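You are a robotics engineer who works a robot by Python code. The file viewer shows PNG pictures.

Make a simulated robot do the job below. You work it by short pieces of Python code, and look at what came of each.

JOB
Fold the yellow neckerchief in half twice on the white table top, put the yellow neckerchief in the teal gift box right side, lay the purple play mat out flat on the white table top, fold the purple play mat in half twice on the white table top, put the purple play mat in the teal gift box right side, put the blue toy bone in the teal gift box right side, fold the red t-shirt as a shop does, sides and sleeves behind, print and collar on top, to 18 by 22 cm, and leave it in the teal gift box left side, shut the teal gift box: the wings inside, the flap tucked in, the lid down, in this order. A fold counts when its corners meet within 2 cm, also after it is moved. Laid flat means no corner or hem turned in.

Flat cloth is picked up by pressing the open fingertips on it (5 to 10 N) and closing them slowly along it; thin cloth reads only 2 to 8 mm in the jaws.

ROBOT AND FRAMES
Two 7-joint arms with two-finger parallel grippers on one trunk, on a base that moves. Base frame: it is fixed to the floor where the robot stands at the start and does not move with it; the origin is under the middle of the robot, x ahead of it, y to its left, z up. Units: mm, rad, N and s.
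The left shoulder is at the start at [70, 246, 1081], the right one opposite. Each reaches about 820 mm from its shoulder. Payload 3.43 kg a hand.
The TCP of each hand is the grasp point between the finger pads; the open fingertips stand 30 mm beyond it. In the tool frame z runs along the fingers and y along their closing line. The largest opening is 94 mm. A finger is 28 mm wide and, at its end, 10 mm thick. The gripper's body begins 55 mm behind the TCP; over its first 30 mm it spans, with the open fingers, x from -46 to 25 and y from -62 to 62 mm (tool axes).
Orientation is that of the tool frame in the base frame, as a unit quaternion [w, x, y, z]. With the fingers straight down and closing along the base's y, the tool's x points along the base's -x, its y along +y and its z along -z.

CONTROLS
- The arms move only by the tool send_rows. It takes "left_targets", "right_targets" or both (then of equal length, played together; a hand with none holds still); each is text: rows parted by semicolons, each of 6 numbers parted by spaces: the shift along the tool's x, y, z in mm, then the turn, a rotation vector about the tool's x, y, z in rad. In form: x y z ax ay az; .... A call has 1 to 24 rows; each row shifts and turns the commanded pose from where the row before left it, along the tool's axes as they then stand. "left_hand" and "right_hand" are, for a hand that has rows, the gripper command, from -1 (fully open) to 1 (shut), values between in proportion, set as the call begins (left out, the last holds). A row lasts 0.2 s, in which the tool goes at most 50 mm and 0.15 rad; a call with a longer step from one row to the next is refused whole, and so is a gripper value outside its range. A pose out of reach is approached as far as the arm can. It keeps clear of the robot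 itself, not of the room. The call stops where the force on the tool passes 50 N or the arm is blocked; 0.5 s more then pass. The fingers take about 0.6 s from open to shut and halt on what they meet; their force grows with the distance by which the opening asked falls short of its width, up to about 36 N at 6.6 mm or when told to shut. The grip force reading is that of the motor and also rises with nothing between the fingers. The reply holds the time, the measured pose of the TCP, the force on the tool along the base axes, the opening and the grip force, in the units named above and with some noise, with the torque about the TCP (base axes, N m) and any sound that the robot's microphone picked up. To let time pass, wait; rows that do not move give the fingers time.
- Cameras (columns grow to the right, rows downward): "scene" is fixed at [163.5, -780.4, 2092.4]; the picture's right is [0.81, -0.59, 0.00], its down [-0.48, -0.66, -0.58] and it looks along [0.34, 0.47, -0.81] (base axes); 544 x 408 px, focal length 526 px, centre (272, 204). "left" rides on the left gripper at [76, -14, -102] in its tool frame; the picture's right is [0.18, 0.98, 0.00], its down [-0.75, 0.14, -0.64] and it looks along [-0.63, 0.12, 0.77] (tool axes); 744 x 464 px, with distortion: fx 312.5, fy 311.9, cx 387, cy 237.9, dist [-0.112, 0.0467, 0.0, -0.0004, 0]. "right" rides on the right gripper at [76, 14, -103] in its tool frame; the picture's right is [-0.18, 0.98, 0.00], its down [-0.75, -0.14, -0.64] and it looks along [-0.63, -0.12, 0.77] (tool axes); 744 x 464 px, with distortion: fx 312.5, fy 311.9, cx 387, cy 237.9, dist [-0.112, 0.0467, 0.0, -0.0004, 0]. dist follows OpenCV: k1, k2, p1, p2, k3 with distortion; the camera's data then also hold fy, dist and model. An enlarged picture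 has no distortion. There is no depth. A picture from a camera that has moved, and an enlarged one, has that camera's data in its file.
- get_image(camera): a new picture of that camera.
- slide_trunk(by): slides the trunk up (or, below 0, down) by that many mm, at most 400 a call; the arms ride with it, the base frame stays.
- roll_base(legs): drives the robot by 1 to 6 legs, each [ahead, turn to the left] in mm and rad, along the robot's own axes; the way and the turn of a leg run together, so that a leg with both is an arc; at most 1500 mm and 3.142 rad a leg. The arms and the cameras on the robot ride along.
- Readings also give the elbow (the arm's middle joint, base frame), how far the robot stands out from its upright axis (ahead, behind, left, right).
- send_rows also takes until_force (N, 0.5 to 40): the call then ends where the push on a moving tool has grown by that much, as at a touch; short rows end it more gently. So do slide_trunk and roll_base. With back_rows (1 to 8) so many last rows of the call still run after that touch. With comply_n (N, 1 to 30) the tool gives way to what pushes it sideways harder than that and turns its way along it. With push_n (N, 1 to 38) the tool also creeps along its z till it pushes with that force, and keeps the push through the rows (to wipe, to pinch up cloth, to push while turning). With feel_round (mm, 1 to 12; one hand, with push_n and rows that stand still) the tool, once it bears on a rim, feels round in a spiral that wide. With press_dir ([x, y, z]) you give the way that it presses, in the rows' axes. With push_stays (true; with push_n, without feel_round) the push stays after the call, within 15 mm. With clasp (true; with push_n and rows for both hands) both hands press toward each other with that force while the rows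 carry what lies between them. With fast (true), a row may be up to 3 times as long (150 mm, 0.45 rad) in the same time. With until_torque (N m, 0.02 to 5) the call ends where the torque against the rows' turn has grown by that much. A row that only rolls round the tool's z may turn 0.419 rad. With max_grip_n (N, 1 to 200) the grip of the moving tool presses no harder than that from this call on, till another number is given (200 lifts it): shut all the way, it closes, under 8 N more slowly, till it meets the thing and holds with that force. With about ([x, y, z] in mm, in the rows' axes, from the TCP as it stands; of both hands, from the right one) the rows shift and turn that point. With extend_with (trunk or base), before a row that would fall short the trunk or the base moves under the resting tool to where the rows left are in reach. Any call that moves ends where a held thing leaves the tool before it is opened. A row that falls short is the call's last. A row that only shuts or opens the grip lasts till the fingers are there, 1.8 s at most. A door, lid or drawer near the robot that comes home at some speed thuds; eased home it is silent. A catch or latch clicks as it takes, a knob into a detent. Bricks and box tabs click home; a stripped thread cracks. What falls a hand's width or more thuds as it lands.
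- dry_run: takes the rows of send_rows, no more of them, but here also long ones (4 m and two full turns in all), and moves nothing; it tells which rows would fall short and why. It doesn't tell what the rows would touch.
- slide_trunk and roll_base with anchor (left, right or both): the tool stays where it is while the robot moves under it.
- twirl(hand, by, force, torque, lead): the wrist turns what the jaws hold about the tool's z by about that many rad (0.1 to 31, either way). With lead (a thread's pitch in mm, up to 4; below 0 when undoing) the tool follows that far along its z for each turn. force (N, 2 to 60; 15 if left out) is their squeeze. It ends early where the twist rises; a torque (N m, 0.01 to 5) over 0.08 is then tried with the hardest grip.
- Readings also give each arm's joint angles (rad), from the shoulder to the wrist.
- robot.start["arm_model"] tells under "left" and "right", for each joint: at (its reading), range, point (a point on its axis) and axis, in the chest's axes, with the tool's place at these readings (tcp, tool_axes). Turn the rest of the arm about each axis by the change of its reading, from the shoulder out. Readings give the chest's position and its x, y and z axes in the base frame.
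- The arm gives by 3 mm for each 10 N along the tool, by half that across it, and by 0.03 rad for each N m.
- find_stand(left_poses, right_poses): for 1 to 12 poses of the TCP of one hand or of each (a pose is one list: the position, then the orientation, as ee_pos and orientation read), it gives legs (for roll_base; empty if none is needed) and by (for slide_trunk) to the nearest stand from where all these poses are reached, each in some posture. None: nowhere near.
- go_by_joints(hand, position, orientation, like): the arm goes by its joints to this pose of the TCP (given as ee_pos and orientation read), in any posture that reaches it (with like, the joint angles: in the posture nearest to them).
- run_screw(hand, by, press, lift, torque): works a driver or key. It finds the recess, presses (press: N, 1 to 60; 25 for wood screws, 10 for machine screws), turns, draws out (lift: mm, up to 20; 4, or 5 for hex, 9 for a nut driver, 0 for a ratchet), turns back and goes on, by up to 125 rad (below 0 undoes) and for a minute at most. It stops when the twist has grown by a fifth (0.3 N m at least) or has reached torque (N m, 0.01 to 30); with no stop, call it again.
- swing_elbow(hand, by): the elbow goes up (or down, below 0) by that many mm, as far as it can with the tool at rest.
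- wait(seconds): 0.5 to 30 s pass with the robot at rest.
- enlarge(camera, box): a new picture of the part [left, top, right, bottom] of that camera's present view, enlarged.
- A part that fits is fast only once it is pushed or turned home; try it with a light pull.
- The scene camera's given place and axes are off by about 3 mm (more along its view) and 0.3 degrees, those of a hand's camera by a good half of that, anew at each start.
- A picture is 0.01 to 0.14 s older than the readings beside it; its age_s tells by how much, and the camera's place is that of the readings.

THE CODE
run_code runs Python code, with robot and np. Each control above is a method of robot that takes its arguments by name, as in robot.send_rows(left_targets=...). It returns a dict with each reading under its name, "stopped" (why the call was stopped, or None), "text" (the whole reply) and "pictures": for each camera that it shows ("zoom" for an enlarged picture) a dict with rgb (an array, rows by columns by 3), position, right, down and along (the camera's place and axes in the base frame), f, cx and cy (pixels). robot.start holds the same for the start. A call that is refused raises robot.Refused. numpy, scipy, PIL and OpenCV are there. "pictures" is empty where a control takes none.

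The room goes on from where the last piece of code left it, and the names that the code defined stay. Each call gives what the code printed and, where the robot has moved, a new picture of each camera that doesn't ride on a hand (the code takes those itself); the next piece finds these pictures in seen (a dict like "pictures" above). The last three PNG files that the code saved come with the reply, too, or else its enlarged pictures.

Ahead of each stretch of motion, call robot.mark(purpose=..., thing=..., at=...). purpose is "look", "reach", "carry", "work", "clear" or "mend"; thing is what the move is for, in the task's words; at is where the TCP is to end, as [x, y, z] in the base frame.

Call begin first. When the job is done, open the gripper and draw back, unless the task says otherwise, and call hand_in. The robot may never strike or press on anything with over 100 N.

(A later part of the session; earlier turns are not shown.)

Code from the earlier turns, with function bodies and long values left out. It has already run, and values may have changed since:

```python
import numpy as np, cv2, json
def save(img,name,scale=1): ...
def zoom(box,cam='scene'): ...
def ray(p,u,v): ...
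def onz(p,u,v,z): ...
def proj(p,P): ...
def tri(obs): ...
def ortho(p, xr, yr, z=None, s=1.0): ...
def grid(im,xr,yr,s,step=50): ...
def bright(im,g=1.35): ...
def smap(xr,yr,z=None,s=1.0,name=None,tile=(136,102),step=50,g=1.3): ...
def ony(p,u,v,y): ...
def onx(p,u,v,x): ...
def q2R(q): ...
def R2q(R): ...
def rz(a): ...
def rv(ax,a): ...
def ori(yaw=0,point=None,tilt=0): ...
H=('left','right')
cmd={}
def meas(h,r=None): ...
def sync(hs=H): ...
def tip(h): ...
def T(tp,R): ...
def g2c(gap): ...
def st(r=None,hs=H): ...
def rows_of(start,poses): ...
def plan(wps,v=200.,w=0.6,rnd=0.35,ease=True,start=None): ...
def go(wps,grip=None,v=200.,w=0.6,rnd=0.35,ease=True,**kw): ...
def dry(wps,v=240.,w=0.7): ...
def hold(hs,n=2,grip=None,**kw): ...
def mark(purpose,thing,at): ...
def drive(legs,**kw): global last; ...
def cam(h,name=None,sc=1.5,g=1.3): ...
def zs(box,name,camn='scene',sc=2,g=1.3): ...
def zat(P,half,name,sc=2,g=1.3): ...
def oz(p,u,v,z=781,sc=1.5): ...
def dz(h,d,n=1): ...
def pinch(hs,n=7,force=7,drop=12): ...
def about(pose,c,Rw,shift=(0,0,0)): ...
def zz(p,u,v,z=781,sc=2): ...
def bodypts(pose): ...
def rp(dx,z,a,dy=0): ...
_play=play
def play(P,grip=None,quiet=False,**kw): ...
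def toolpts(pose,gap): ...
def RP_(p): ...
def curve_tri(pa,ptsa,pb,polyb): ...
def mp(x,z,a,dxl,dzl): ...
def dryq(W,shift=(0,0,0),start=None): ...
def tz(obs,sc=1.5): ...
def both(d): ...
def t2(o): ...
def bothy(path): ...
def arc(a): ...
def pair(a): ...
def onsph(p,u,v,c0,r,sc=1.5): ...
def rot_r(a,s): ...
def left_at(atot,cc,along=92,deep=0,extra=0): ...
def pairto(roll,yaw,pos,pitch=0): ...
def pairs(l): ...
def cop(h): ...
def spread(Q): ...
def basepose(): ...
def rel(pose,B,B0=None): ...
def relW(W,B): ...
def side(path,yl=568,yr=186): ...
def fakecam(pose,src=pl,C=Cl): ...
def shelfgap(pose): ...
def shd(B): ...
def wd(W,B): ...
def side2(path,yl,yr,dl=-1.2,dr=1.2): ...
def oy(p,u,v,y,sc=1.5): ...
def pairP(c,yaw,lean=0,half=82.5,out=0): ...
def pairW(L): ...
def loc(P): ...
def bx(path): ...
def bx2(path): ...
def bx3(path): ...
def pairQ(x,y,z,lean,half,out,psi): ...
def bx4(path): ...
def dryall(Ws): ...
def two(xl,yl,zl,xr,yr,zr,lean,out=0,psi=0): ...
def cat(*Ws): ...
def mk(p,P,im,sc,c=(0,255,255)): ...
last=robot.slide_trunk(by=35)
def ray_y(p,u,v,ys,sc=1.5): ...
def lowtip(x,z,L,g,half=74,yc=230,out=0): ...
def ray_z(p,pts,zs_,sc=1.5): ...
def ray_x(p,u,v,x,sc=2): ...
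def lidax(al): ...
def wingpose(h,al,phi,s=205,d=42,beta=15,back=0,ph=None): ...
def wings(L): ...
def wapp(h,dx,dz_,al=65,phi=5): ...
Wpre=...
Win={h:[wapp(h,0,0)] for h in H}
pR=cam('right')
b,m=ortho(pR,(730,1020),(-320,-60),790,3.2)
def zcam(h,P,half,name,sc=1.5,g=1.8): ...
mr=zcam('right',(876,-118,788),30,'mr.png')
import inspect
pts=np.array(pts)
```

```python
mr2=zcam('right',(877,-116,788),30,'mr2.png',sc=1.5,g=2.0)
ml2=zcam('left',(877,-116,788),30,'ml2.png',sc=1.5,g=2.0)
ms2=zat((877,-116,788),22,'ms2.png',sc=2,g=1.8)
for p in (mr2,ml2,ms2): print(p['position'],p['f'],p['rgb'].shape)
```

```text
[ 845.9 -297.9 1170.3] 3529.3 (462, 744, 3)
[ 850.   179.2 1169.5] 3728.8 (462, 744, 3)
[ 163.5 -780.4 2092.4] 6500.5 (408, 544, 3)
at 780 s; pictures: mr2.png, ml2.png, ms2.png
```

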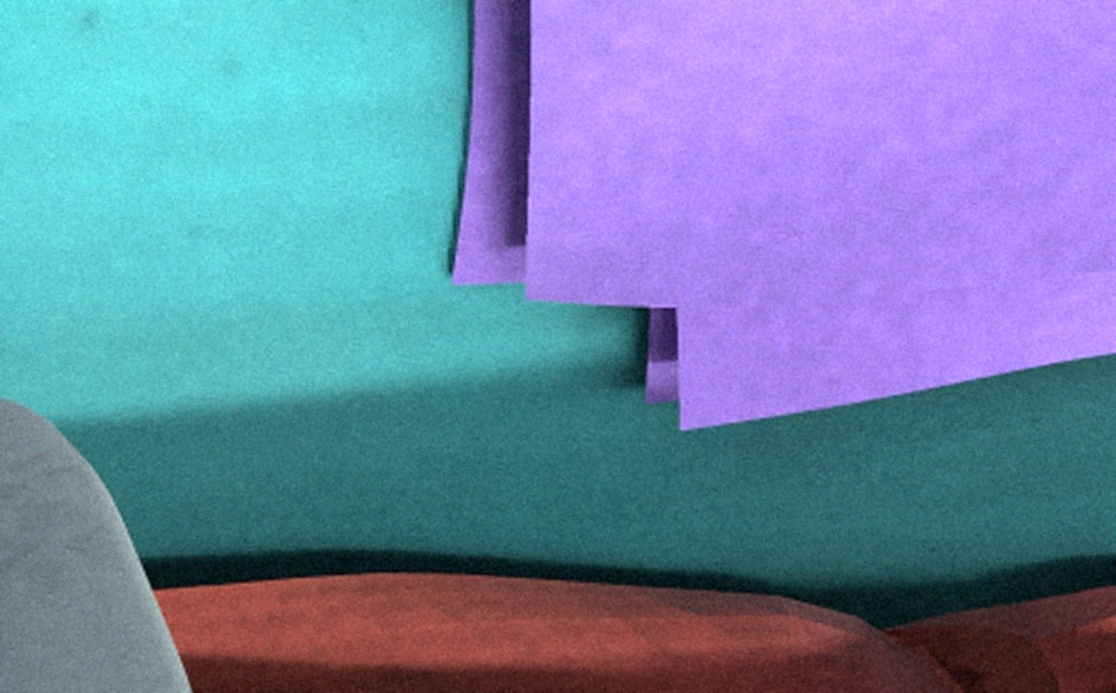

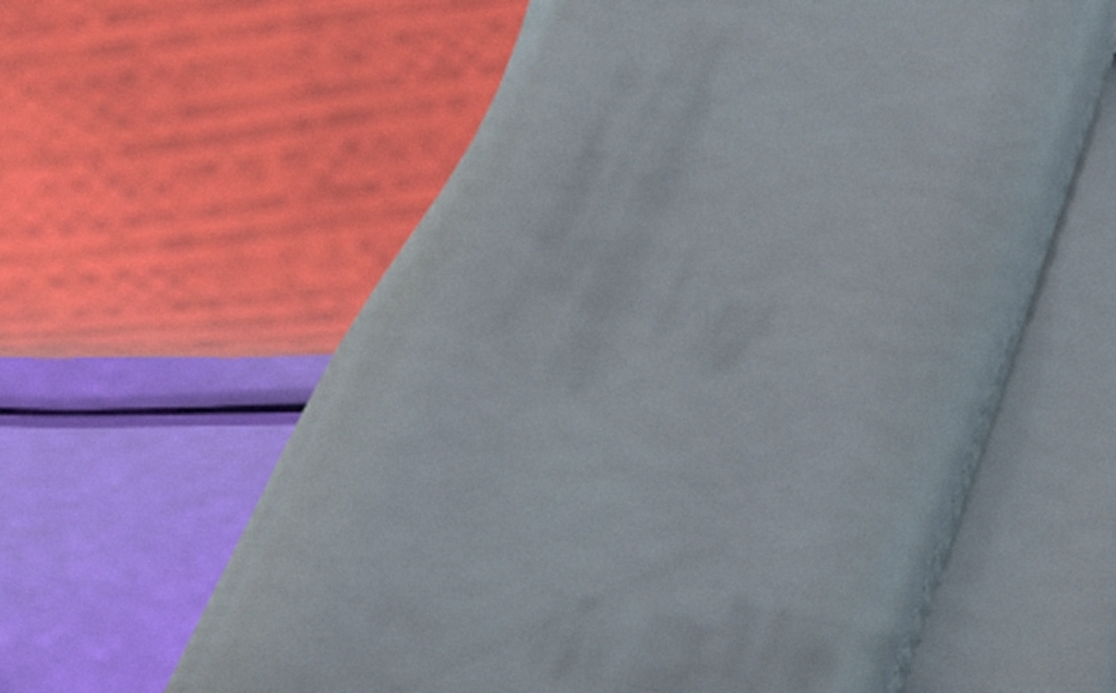

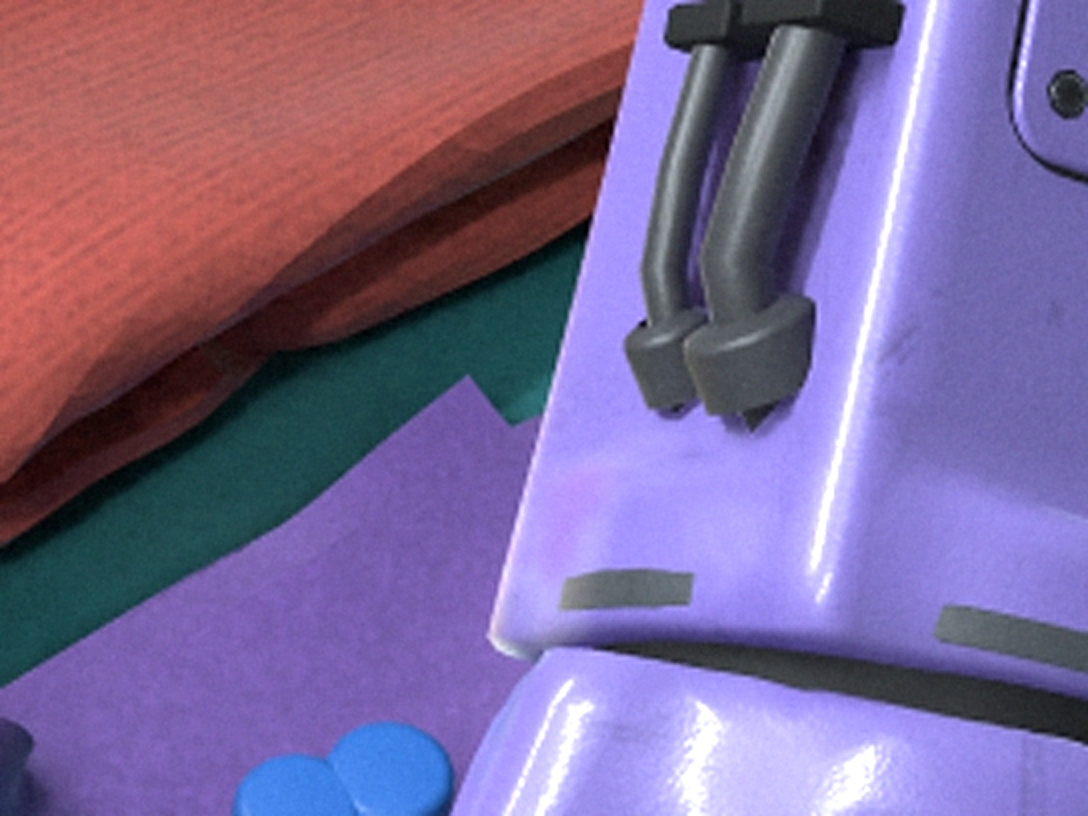

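```python
px2=[(453,284),(526,300),(646,404),(681,430)]
for zz in ([785,789,787,791],[785,788,786.5,789.5],[786,786,786,786],[785,792,787,795]):
    pts=np.array([oz(mr2,u,v,z,1.5) for (u,v),z in zip(px2,zz)])
    D=np.linalg.norm(pts[:,None]-pts[None],axis=2); D2=np.linalg.norm(pts[:,None,:2]-pts[None,:,:2],axis=2)
    print(zz,np.round(pts[:,:2],1).tolist(),'max3d',D.max().round(1),'max2d',D2.max().round(1))
for k in (785,790,795):
    print(k,oz(mr2,681,430,k,1.5).round(1),oz(ms2,468,375,k,2).round(1))
for h in H:
    for p in Wpre[h]: print(h,'pre',np.round(tip(p) if False else p[0],0),np.round(p[1][:,2],2))
    for p in Win[h]: print(h,'in',np.round(p[0],0),np.round(p[1][:,2],2))
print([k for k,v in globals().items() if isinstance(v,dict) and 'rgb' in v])
```

```text
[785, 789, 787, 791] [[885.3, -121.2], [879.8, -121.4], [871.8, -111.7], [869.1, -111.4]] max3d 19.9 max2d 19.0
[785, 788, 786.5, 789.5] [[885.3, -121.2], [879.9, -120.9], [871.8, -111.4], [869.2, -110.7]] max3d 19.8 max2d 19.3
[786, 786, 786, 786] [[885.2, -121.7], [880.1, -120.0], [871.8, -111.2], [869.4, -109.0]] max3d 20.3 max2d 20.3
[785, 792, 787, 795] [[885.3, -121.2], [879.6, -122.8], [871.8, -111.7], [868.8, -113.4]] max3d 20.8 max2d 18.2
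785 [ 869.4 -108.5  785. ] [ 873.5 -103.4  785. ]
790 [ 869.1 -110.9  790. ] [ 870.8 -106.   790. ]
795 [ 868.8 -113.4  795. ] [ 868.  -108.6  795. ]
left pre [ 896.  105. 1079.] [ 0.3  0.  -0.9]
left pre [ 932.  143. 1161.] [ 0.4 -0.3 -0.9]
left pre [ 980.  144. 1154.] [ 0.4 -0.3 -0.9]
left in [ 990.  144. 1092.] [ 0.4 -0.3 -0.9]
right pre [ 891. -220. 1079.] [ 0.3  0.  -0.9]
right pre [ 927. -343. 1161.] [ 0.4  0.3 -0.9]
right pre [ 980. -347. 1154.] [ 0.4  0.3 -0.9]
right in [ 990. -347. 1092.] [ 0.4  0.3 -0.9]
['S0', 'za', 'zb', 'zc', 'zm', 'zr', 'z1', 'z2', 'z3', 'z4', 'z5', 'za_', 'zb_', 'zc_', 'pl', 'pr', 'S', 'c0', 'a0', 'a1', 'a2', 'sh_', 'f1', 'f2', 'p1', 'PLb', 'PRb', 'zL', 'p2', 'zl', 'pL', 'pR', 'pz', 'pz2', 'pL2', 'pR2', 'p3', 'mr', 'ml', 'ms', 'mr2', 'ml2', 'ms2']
at 780 s; pictures: none, as the robot has not moved
```

```python
import linecache
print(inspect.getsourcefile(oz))
ks=[k for k in linecache.cache if not k.startswith('/usr')]
print(len(ks),ks[:5],ks[-5:])
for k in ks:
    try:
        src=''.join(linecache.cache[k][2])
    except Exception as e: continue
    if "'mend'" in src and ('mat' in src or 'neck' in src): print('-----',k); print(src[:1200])
```

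```text
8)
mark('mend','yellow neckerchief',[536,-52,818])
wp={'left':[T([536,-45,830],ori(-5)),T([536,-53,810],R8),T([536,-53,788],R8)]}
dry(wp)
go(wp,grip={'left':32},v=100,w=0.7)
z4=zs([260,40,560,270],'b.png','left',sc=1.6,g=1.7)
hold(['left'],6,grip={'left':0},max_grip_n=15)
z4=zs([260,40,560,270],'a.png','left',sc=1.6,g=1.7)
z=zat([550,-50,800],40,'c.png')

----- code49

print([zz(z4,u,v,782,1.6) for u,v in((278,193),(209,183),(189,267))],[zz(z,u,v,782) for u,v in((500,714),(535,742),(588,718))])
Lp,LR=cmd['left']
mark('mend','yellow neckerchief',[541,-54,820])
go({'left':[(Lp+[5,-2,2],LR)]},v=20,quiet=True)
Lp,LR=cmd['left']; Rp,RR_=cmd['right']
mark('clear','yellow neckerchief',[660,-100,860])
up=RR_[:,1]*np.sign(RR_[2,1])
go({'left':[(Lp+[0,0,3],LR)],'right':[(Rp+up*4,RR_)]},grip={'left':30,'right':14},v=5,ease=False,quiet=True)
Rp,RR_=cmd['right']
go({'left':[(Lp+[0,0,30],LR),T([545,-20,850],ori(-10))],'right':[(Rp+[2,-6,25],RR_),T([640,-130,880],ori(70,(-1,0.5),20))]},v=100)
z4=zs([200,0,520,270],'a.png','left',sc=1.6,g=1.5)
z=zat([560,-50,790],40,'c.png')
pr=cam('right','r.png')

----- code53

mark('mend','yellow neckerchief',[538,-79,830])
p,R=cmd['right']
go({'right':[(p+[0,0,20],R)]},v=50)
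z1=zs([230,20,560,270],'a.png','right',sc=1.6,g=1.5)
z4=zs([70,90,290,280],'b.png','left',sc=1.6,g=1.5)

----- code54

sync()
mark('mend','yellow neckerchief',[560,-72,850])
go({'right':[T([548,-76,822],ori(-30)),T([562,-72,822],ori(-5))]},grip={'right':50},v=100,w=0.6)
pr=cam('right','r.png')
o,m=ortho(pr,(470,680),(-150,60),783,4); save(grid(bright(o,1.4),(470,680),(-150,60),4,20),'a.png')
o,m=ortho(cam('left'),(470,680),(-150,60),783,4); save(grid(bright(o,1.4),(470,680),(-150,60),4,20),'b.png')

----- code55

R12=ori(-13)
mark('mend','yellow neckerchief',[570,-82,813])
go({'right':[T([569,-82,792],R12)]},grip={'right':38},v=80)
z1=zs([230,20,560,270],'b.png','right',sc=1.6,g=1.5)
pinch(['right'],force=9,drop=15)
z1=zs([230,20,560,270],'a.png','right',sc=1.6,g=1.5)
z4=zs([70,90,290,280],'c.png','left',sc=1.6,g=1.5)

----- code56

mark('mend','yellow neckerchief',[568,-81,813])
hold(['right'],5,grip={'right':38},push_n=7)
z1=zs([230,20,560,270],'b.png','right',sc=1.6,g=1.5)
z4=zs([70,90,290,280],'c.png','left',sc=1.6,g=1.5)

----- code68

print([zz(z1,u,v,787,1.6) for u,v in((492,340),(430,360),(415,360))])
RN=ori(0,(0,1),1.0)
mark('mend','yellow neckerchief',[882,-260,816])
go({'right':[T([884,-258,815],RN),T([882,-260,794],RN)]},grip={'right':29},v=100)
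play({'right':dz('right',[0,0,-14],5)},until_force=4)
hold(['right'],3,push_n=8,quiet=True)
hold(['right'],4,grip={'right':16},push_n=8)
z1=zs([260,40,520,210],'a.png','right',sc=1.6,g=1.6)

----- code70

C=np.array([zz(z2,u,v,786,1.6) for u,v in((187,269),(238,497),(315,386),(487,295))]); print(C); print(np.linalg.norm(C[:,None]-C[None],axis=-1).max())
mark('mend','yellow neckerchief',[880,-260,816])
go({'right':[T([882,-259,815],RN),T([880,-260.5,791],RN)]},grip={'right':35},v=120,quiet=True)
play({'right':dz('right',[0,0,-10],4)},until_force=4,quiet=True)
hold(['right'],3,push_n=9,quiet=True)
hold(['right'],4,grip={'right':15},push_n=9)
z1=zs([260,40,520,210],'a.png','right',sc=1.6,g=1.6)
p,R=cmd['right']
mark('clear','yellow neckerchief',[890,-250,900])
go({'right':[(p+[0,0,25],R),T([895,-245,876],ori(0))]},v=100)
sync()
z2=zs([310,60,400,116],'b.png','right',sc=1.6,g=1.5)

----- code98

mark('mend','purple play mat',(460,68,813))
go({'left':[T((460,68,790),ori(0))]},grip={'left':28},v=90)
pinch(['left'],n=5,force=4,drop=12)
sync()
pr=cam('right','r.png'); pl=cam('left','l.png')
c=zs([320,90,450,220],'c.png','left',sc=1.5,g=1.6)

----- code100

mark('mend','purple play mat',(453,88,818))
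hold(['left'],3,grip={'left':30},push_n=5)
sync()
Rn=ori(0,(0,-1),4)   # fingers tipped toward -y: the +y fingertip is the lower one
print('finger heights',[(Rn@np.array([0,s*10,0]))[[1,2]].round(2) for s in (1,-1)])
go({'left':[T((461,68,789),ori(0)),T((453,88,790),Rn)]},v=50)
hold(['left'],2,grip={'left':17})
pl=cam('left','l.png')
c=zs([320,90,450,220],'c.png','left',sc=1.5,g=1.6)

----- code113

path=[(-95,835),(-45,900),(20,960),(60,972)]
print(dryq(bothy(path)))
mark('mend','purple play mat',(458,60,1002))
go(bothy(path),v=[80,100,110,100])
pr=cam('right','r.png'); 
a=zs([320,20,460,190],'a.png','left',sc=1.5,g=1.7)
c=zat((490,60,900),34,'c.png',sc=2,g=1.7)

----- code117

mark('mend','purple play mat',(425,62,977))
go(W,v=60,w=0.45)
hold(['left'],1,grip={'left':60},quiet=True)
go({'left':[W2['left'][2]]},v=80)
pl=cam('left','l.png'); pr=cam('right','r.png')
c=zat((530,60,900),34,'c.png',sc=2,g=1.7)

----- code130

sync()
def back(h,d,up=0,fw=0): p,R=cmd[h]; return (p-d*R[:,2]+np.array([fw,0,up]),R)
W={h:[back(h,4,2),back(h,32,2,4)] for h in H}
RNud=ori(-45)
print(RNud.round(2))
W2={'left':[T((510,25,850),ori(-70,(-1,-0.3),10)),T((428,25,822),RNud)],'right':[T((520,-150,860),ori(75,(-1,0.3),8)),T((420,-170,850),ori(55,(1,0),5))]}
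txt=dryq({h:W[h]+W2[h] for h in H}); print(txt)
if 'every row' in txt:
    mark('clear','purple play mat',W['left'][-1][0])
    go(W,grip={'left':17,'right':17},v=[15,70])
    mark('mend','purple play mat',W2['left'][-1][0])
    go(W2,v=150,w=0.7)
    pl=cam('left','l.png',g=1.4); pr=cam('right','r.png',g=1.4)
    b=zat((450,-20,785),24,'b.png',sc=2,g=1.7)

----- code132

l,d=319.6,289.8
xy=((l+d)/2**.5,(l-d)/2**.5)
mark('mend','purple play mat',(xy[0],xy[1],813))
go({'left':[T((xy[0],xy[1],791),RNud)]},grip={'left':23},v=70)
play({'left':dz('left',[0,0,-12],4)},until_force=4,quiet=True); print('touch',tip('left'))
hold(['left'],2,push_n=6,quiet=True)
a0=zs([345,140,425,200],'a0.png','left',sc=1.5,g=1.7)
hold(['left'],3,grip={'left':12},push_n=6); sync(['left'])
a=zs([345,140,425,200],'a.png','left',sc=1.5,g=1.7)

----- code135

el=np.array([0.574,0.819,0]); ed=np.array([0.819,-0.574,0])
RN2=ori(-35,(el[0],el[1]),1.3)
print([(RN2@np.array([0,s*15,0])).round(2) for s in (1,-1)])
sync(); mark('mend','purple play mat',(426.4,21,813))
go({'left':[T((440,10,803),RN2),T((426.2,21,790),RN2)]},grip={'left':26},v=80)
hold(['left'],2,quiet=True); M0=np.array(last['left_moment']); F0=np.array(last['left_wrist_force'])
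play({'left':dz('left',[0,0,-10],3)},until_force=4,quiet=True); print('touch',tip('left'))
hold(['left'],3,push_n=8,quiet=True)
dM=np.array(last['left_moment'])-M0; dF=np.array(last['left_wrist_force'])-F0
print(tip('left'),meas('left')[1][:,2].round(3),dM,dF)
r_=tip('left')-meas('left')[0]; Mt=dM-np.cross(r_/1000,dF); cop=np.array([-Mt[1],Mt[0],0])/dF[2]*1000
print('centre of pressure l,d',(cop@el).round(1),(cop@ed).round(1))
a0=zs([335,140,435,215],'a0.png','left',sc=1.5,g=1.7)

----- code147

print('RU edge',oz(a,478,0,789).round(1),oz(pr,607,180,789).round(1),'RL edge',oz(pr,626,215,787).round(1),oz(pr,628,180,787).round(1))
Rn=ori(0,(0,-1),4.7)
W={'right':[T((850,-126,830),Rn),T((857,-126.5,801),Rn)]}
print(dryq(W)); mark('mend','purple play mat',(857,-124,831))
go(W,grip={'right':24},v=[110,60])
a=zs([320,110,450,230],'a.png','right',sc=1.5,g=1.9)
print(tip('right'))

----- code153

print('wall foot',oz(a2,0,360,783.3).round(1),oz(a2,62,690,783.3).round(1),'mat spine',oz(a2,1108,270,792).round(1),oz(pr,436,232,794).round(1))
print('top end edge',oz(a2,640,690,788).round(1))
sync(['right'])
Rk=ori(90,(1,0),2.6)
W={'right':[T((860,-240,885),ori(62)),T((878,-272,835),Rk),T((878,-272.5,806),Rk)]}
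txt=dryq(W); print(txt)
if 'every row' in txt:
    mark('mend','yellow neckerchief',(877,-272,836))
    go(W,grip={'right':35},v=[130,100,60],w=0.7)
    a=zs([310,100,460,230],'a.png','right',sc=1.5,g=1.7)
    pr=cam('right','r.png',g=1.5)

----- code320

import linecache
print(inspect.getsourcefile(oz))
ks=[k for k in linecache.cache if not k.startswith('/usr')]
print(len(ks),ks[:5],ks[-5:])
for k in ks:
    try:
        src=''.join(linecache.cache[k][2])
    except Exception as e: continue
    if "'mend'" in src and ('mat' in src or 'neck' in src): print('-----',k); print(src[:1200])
at 780 s; pictures: none, as the robot has not moved
```

```python
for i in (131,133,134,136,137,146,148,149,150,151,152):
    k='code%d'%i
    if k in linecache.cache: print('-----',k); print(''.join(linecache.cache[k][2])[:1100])
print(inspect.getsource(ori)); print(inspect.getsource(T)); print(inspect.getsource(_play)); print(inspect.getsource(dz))
o,m=ortho(cam('right'),(730,1010),(-320,-60),788,4); save(grid(bright(o,1.6),(730,1010),(-320,-60),4,20),'a.png')
```

```text
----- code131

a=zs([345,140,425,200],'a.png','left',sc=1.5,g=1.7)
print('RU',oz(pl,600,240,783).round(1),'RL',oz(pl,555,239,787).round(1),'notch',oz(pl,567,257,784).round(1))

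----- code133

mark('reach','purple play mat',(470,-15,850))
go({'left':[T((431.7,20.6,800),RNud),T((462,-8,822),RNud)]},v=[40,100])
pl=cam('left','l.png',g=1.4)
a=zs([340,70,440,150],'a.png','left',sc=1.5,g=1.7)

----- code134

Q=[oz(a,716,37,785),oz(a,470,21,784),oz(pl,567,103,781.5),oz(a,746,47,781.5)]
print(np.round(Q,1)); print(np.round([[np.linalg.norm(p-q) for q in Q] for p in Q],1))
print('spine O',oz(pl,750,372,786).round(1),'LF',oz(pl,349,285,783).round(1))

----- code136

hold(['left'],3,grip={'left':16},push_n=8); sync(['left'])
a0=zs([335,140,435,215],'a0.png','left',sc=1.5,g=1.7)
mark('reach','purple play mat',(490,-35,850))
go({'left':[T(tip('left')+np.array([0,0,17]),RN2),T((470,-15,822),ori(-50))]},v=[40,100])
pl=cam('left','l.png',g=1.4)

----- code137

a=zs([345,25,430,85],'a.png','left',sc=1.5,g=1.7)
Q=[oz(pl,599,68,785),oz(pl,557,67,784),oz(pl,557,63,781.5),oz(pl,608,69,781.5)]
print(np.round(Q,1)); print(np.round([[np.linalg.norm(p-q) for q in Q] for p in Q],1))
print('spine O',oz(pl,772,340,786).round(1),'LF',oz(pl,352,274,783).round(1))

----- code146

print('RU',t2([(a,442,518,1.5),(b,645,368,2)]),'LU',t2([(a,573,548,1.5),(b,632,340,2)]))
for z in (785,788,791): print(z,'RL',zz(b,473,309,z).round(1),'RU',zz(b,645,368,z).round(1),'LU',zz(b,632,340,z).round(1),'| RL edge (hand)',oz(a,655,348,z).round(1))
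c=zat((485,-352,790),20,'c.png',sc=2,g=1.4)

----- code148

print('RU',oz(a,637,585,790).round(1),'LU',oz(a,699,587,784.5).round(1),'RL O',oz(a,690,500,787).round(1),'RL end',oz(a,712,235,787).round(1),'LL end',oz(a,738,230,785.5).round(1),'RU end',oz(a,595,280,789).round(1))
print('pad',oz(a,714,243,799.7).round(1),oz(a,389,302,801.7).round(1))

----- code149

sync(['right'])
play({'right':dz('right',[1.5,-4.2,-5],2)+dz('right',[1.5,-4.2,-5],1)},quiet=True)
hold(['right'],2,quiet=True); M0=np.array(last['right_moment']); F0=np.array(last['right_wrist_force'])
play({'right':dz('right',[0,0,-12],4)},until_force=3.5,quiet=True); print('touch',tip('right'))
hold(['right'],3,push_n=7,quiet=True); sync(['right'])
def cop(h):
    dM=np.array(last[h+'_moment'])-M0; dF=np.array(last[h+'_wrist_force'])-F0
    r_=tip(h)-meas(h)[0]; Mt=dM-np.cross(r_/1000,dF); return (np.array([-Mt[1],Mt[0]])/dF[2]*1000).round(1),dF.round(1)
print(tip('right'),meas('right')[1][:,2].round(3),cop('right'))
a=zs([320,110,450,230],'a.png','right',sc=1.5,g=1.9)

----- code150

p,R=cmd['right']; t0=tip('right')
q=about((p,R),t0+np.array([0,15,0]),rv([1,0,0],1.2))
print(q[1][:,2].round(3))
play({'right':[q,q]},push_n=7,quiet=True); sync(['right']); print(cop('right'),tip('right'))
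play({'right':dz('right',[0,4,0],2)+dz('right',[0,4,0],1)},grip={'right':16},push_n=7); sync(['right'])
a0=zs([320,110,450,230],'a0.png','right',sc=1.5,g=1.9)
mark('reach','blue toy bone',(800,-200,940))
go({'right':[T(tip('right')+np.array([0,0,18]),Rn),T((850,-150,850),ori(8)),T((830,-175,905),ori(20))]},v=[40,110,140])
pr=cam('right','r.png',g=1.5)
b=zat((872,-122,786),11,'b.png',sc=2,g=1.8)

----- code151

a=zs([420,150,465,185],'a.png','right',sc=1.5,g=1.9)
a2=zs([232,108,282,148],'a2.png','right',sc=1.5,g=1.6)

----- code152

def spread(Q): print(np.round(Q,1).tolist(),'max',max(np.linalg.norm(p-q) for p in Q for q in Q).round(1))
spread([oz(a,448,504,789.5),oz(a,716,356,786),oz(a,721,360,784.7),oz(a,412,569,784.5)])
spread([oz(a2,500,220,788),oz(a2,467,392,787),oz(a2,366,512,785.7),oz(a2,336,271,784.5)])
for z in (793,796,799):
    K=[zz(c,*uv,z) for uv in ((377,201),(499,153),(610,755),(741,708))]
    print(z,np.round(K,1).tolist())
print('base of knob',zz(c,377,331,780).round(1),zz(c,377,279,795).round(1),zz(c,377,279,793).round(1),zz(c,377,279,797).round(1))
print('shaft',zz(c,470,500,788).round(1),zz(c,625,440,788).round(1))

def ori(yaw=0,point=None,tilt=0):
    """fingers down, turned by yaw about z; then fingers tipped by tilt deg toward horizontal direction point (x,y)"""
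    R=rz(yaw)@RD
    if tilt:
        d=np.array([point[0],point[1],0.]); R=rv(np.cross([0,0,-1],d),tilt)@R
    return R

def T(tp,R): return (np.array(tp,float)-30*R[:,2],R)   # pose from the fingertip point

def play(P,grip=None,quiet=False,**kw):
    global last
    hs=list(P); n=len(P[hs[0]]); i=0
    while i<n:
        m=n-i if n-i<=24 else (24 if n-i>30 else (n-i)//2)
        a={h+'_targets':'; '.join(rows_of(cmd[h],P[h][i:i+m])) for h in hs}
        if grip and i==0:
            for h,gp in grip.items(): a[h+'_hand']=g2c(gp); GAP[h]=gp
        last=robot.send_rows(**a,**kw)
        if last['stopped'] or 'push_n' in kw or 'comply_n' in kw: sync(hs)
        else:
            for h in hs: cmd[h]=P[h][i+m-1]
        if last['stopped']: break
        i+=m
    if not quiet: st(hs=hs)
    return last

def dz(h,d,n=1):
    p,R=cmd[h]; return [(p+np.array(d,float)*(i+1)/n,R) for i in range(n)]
at 780 s; pictures: a.png
```

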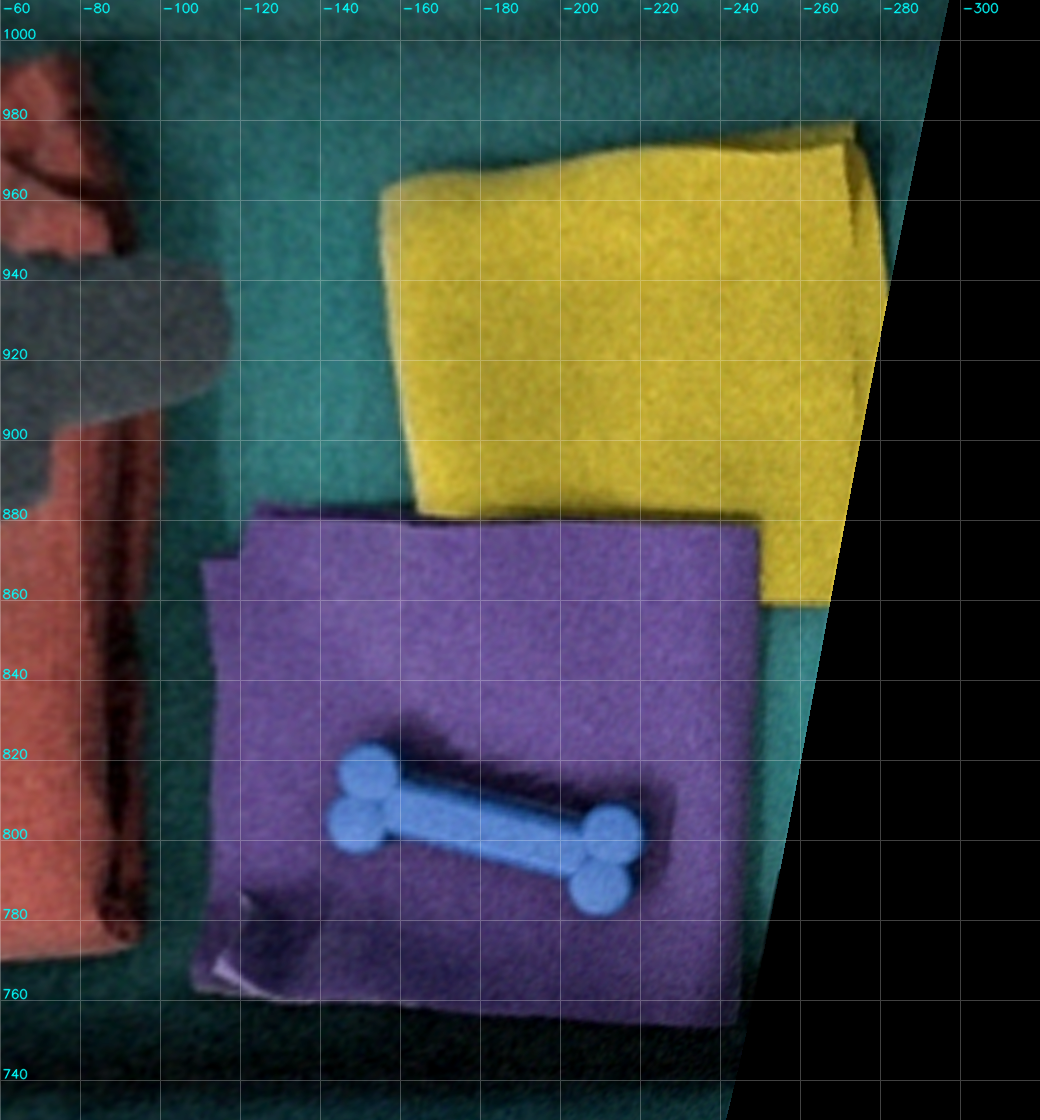

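```python
sync(['right'])
print(cmd['right'][1].round(2))
Rq=ori(90,(1,0),8); print(Rq.round(2))
W={'right':[T((899,-160,900),ori(90,(1,0),11)),T((896,-133,825),Rq),T((893,-132,800),Rq)]}
txt=dryq(W); print(txt)
if 'every row' in txt:
    mark('mend','purple play mat',W['right'][-1][0])
    go(W,grip={'right':1},v=[170,120,60])
    a=zcam('right',(880,-120,790),60,'a.png',sc=1.5,g=1.9)
    print(tip('right'),last['right_finger_gap'])
```

```text
[[-0.  -0.9  0.3]
 [-1.   0.   0. ]
 [-0.  -0.3 -0.9]]
[[-0.  -1.   0.1]
 [-1.   0.   0. ]
 [-0.  -0.1 -1. ]]
every row is in reach
t 782.5 stopped None base [323.0, 51.6, -0.101]
  right tip [ 893.  -131.1  799.3] z [0.14, -0.0, -0.99] F [0.7, 0.2, 1.3] gap 0.0 gf 18.1 dcmd [-0.1 -0.9  0.7] elb [597.0, -337.0, 1004.0]
[ 893.  -131.1  799.3] 0.0
at 783 s; pictures: scene, a.png
```

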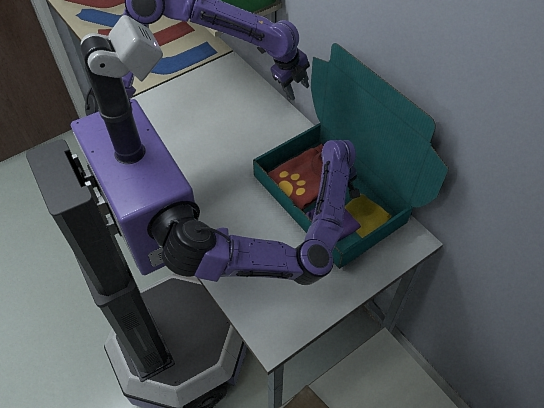

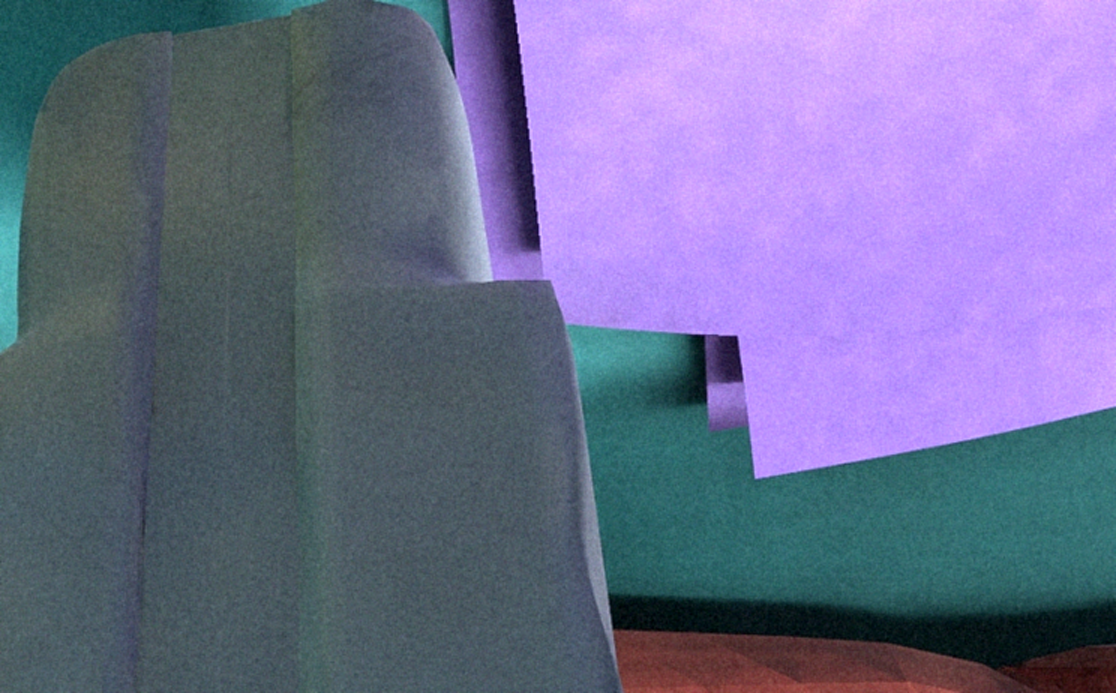

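```python
print('cam',a['position'])
print('A edge',oz(a,452,0,784.5).round(1),'B edge',oz(a,516,0,790).round(1),oz(a,540,280,790).round(1))
print('finger -x',oz(a,436,30,802).round(1),oz(a,385,2,799).round(1),'finger +x',oz(a,50,85,803).round(1),'mid',oz(a,232,20,800).round(1))
print('D',t2([(a,755,478,1.5),(mr2,681,430,1.5)]),'C',t2([(a,708,431,1.5),(mr2,646,404,1.5)]))
for z in (784.5,786,788,790,792): print(z,'C',oz(a,708,431,z).round(1),oz(mr2,646,404,z).round(1),'D',oz(a,755,478,z).round(1),oz(mr2,681,430,z).round(1))
```

```text
cam [ 860.8 -207.5  929.6]
A edge [ 883.8 -139.6  784.5] B edge [ 879.6 -141.7  790. ] [ 880.5 -124.9  790. ]
finger -x [ 882.  -146.3  802. ] [ 884.8 -146.6  799. ] finger +x [ 901.3 -146.2  803. ] mid [ 892.3 -147.1  800. ]
D (array([ 869.3, -112.2,  792.6]), [0.3, 0.3]) C (array([ 872.1, -111.2,  786. ]), [0.3, 0.3])
784.5 C [ 872.6 -110.2  784.5] [ 871.9 -110.5  784.5] D [ 870.1 -106.6  784.5] [ 869.5 -108.2  784.5]
786 C [ 872.4 -111.2  786. ] [ 871.8 -111.2  786. ] D [ 870.  -107.6  786. ] [ 869.4 -109.   786. ]
788 C [ 872.3 -112.6  788. ] [ 871.7 -112.2  788. ] D [ 869.8 -109.   788. ] [ 869.3 -109.9  788. ]
790 C [ 872.1 -113.9  790. ] [ 871.5 -113.1  790. ] D [ 869.7 -110.4  790. ] [ 869.1 -110.9  790. ]
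792 C [ 872.  -115.3  792. ] [ 871.4 -114.1  792. ] D [ 869.6 -111.8  792. ] [ 869.  -111.9  792. ]
at 783 s; pictures: none, as the robot has not moved
```

```python
mark('mend','purple play mat',T((883,-126,784),Rq)[0])
sync(['right'])
go({'right':[T((891,-128.5,789),Rq)]},v=50,quiet=True)
play({'right':dz('right',[0,0,-8],3)},until_force=3.5); print('touch',tip('right'))
a0=zcam('right',(880,-120,790),60,'a0.png',sc=1.5,g=1.9)
```

```text
t 785.0 stopped stopped in row 3 (right hand): the force on the tool changed by as much as was asked; the commanded pose now lies on the row's line, as far along as the tool got base [323.0, 51.6, -0.101]
  right tip [ 890.7 -129.1  786. ] z [0.14, -0.0, -0.99] F [0.8, 0.7, 1.5] gap 0.0 gf 18.5 dcmd [0. 0. 0.] elb [595.0, -335.0, 996.0]
touch [ 890.7 -129.1  786. ]
at 785 s; pictures: scene, a0.png
```

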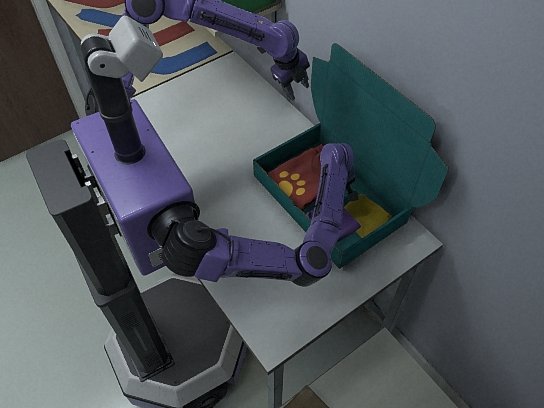

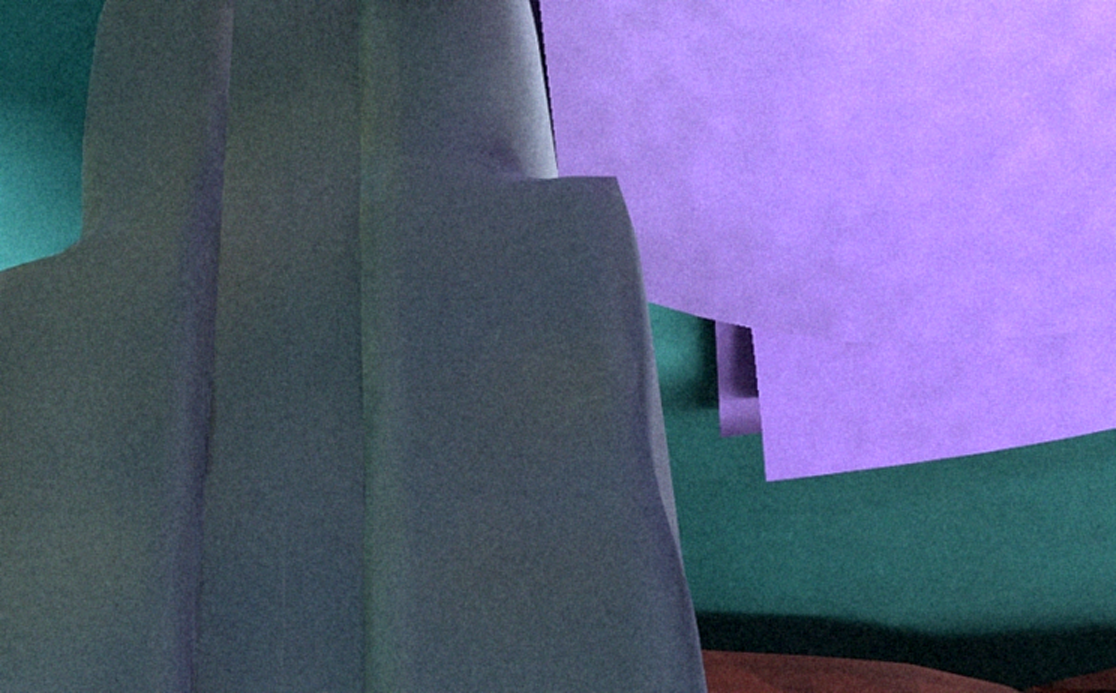

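```python
hold(['right'],1,push_n=4,quiet=True)
play({'right':dz('right',[-8,2,0],4)},push_n=4); sync(['right'])
a0=zcam('right',(872,-122,790),70,'a0.png',sc=1.5,g=1.9)
pr=cam('right','r.png',g=1.5)
```

```text
t 786.8 stopped None base [323.0, 51.6, -0.101]
  right tip [ 883.  -126.7  785.8] z [0.14, -0.0, -0.99] F [2.2, 0.1, 5.2] gap 0.0 gf 17.9 dcmd [0. 0. 0.] elb [592.0, -340.0, 996.0]
at 787 s; pictures: scene, a0.png, r.png
```

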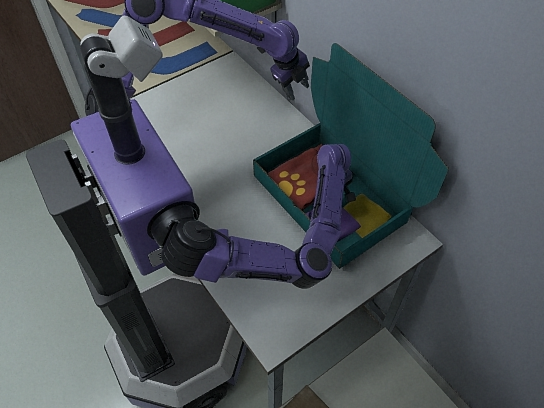

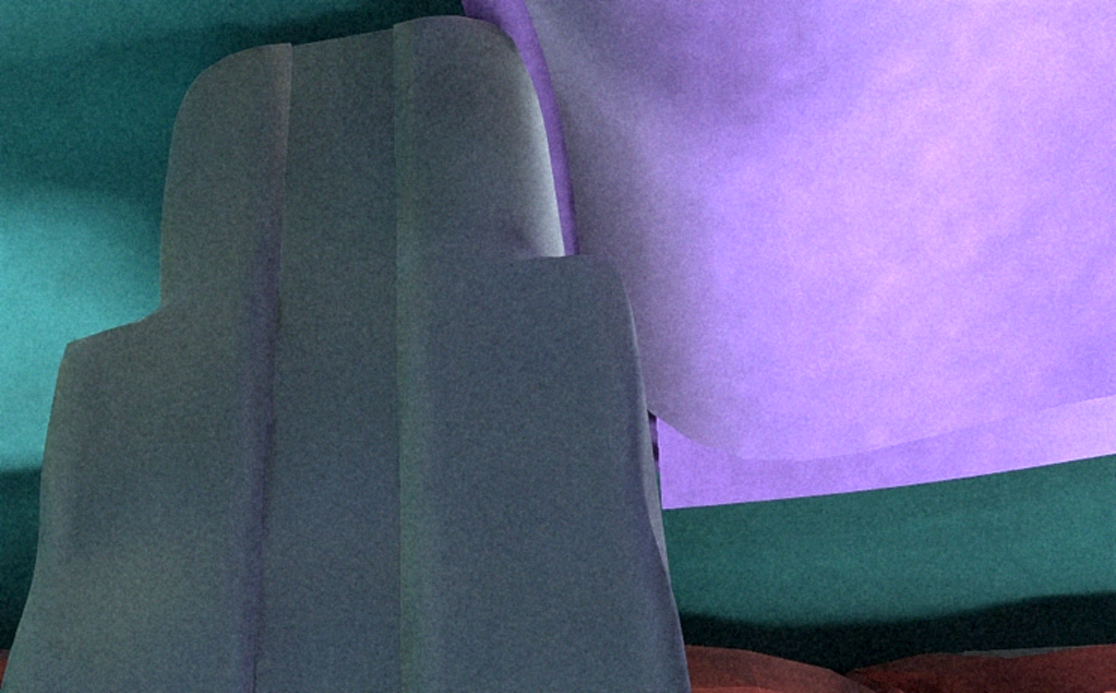

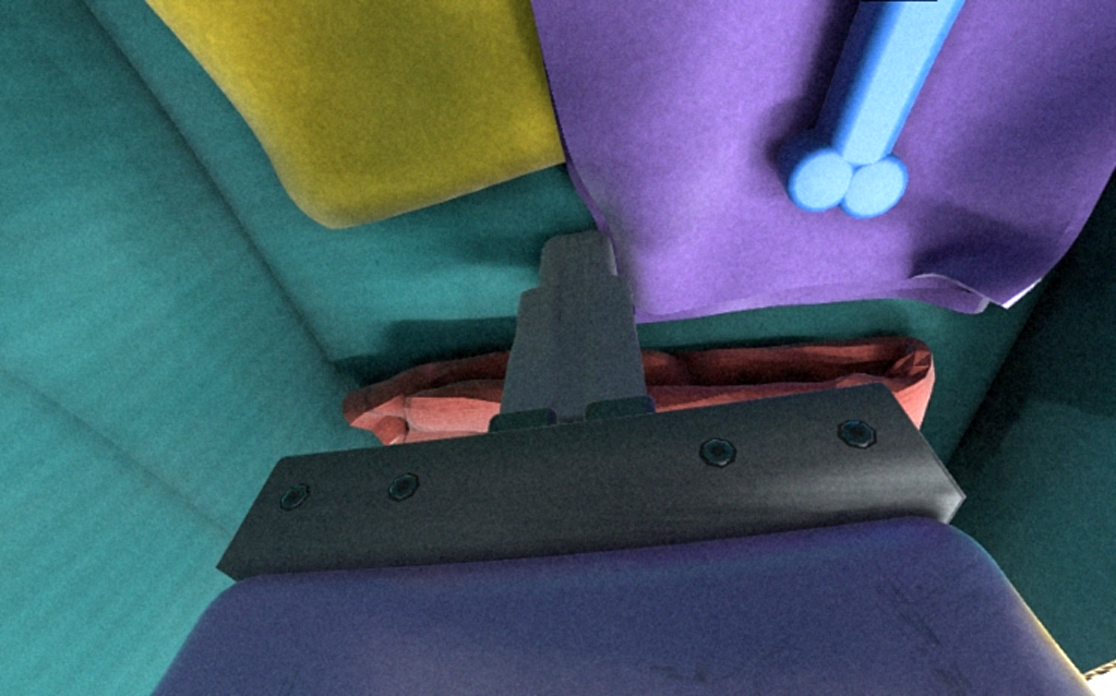

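```python
mark('clear','purple play mat',T((905,-150,850),Rq)[0])
t0=tip('right')
go({'right':[T(t0+np.array([0.5,0,4]),Rq),T(t0+np.array([5,0,14]),Rq),T((905,-140,835),Rq)]},v=[20,50,100])
a1=zcam('right',(874,-118,788),40,'a1.png',sc=1.5,g=1.9)
```

```text
t 788.4 stopped None base [323.0, 51.6, -0.101]
  right tip [ 904.4 -139.6  833.1] z [0.13, 0.0, -0.99] F [0.4, 0.4, 0.2] gap 0.0 gf 18.3 dcmd [ 0.4 -0.3  1.9] elb [604.0, -337.0, 1020.0]
at 788 s; pictures: scene, a1.png
```

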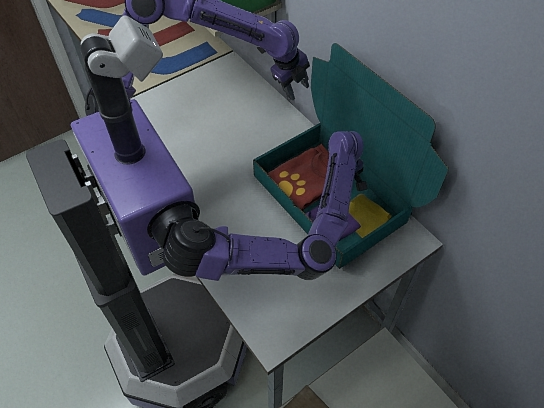

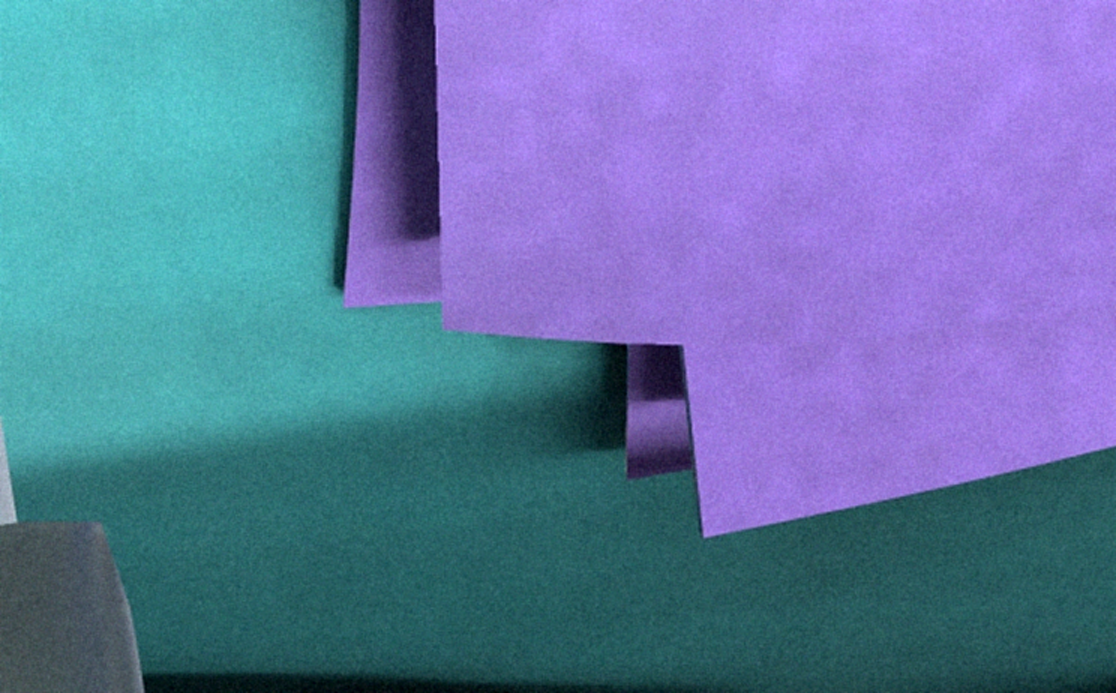

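```python
def spread4(p,px,zs_=(784.5,791,786,792),sc=1.5):
    Q=np.array([oz(p,u,v,z,sc) for (u,v),z in zip(px,zs_)]); D=np.linalg.norm(Q[:,None]-Q[None],axis=2)
    print(Q.round(1).tolist()); print(D.round(1)); return Q
Q1=spread4(a1,[(345,307),(443,329),(627,479),(703,537)])
Q0=spread4(mr2,px2)
```

```text
[[883.6, -119.9, 784.5], [878.9, -121.8, 791.0], [871.1, -110.1, 786.0], [867.8, -110.2, 792.0]]
[[ 0.   8.2 16.  19.9]
 [ 8.2  0.  14.9 16. ]
 [16.  14.9  0.   6.8]
 [19.9 16.   6.8  0. ]]
[[885.4, -121.0, 784.5], [879.7, -122.3, 791.0], [871.8, -111.2, 786.0], [869.0, -111.9, 792.0]]
[[ 0.   8.7 16.8 20.1]
 [ 8.7  0.  14.5 14.9]
 [16.8 14.5  0.   6.7]
 [20.1 14.9  6.7  0. ]]
at 788 s; pictures: none, as the robot has not moved
```

```python
sync(['right'])
Rn=ori(0,(0,-1),7); G=88
def FP(F,R=Rn,g=G): return T(np.array(F,float)-(g/2+5)*R[:,1]*np.sign(R[1,1]),R)
W={'right':[T((885,-160,842),ori(48)),FP((866,-114,822)),FP((866,-114,805))]}
txt=dryq(W); print(txt)
if 'every row' in txt:
    mark('mend','purple play mat',W['right'][-1][0])
    go(W,grip={'right':G},v=[120,100,60],w=0.7)
    a2=zcam('right',(868,-118,790),60,'a2.png',sc=1.5,g=1.9)
    pr=cam('right','r.png',g=1.5)
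    print(tip('right'),last['right_finger_gap'],a2['position'])
```

```text
every row is in reach
t 791.7 stopped None base [323.0, 51.6, -0.101]
  right tip [ 866.4 -163.1  811. ] z [-0.0, -0.13, -0.99] F [0.9, 0.6, 0.6] gap 88.3 gf 0.1 dcmd [-0.4  0.3 -0.1] elb [607.0, -348.0, 1044.0]
[ 866.4 -163.1  811. ] 88.3 [ 790.9 -132.2  941.8]
at 792 s; pictures: scene, a2.png, r.png
```

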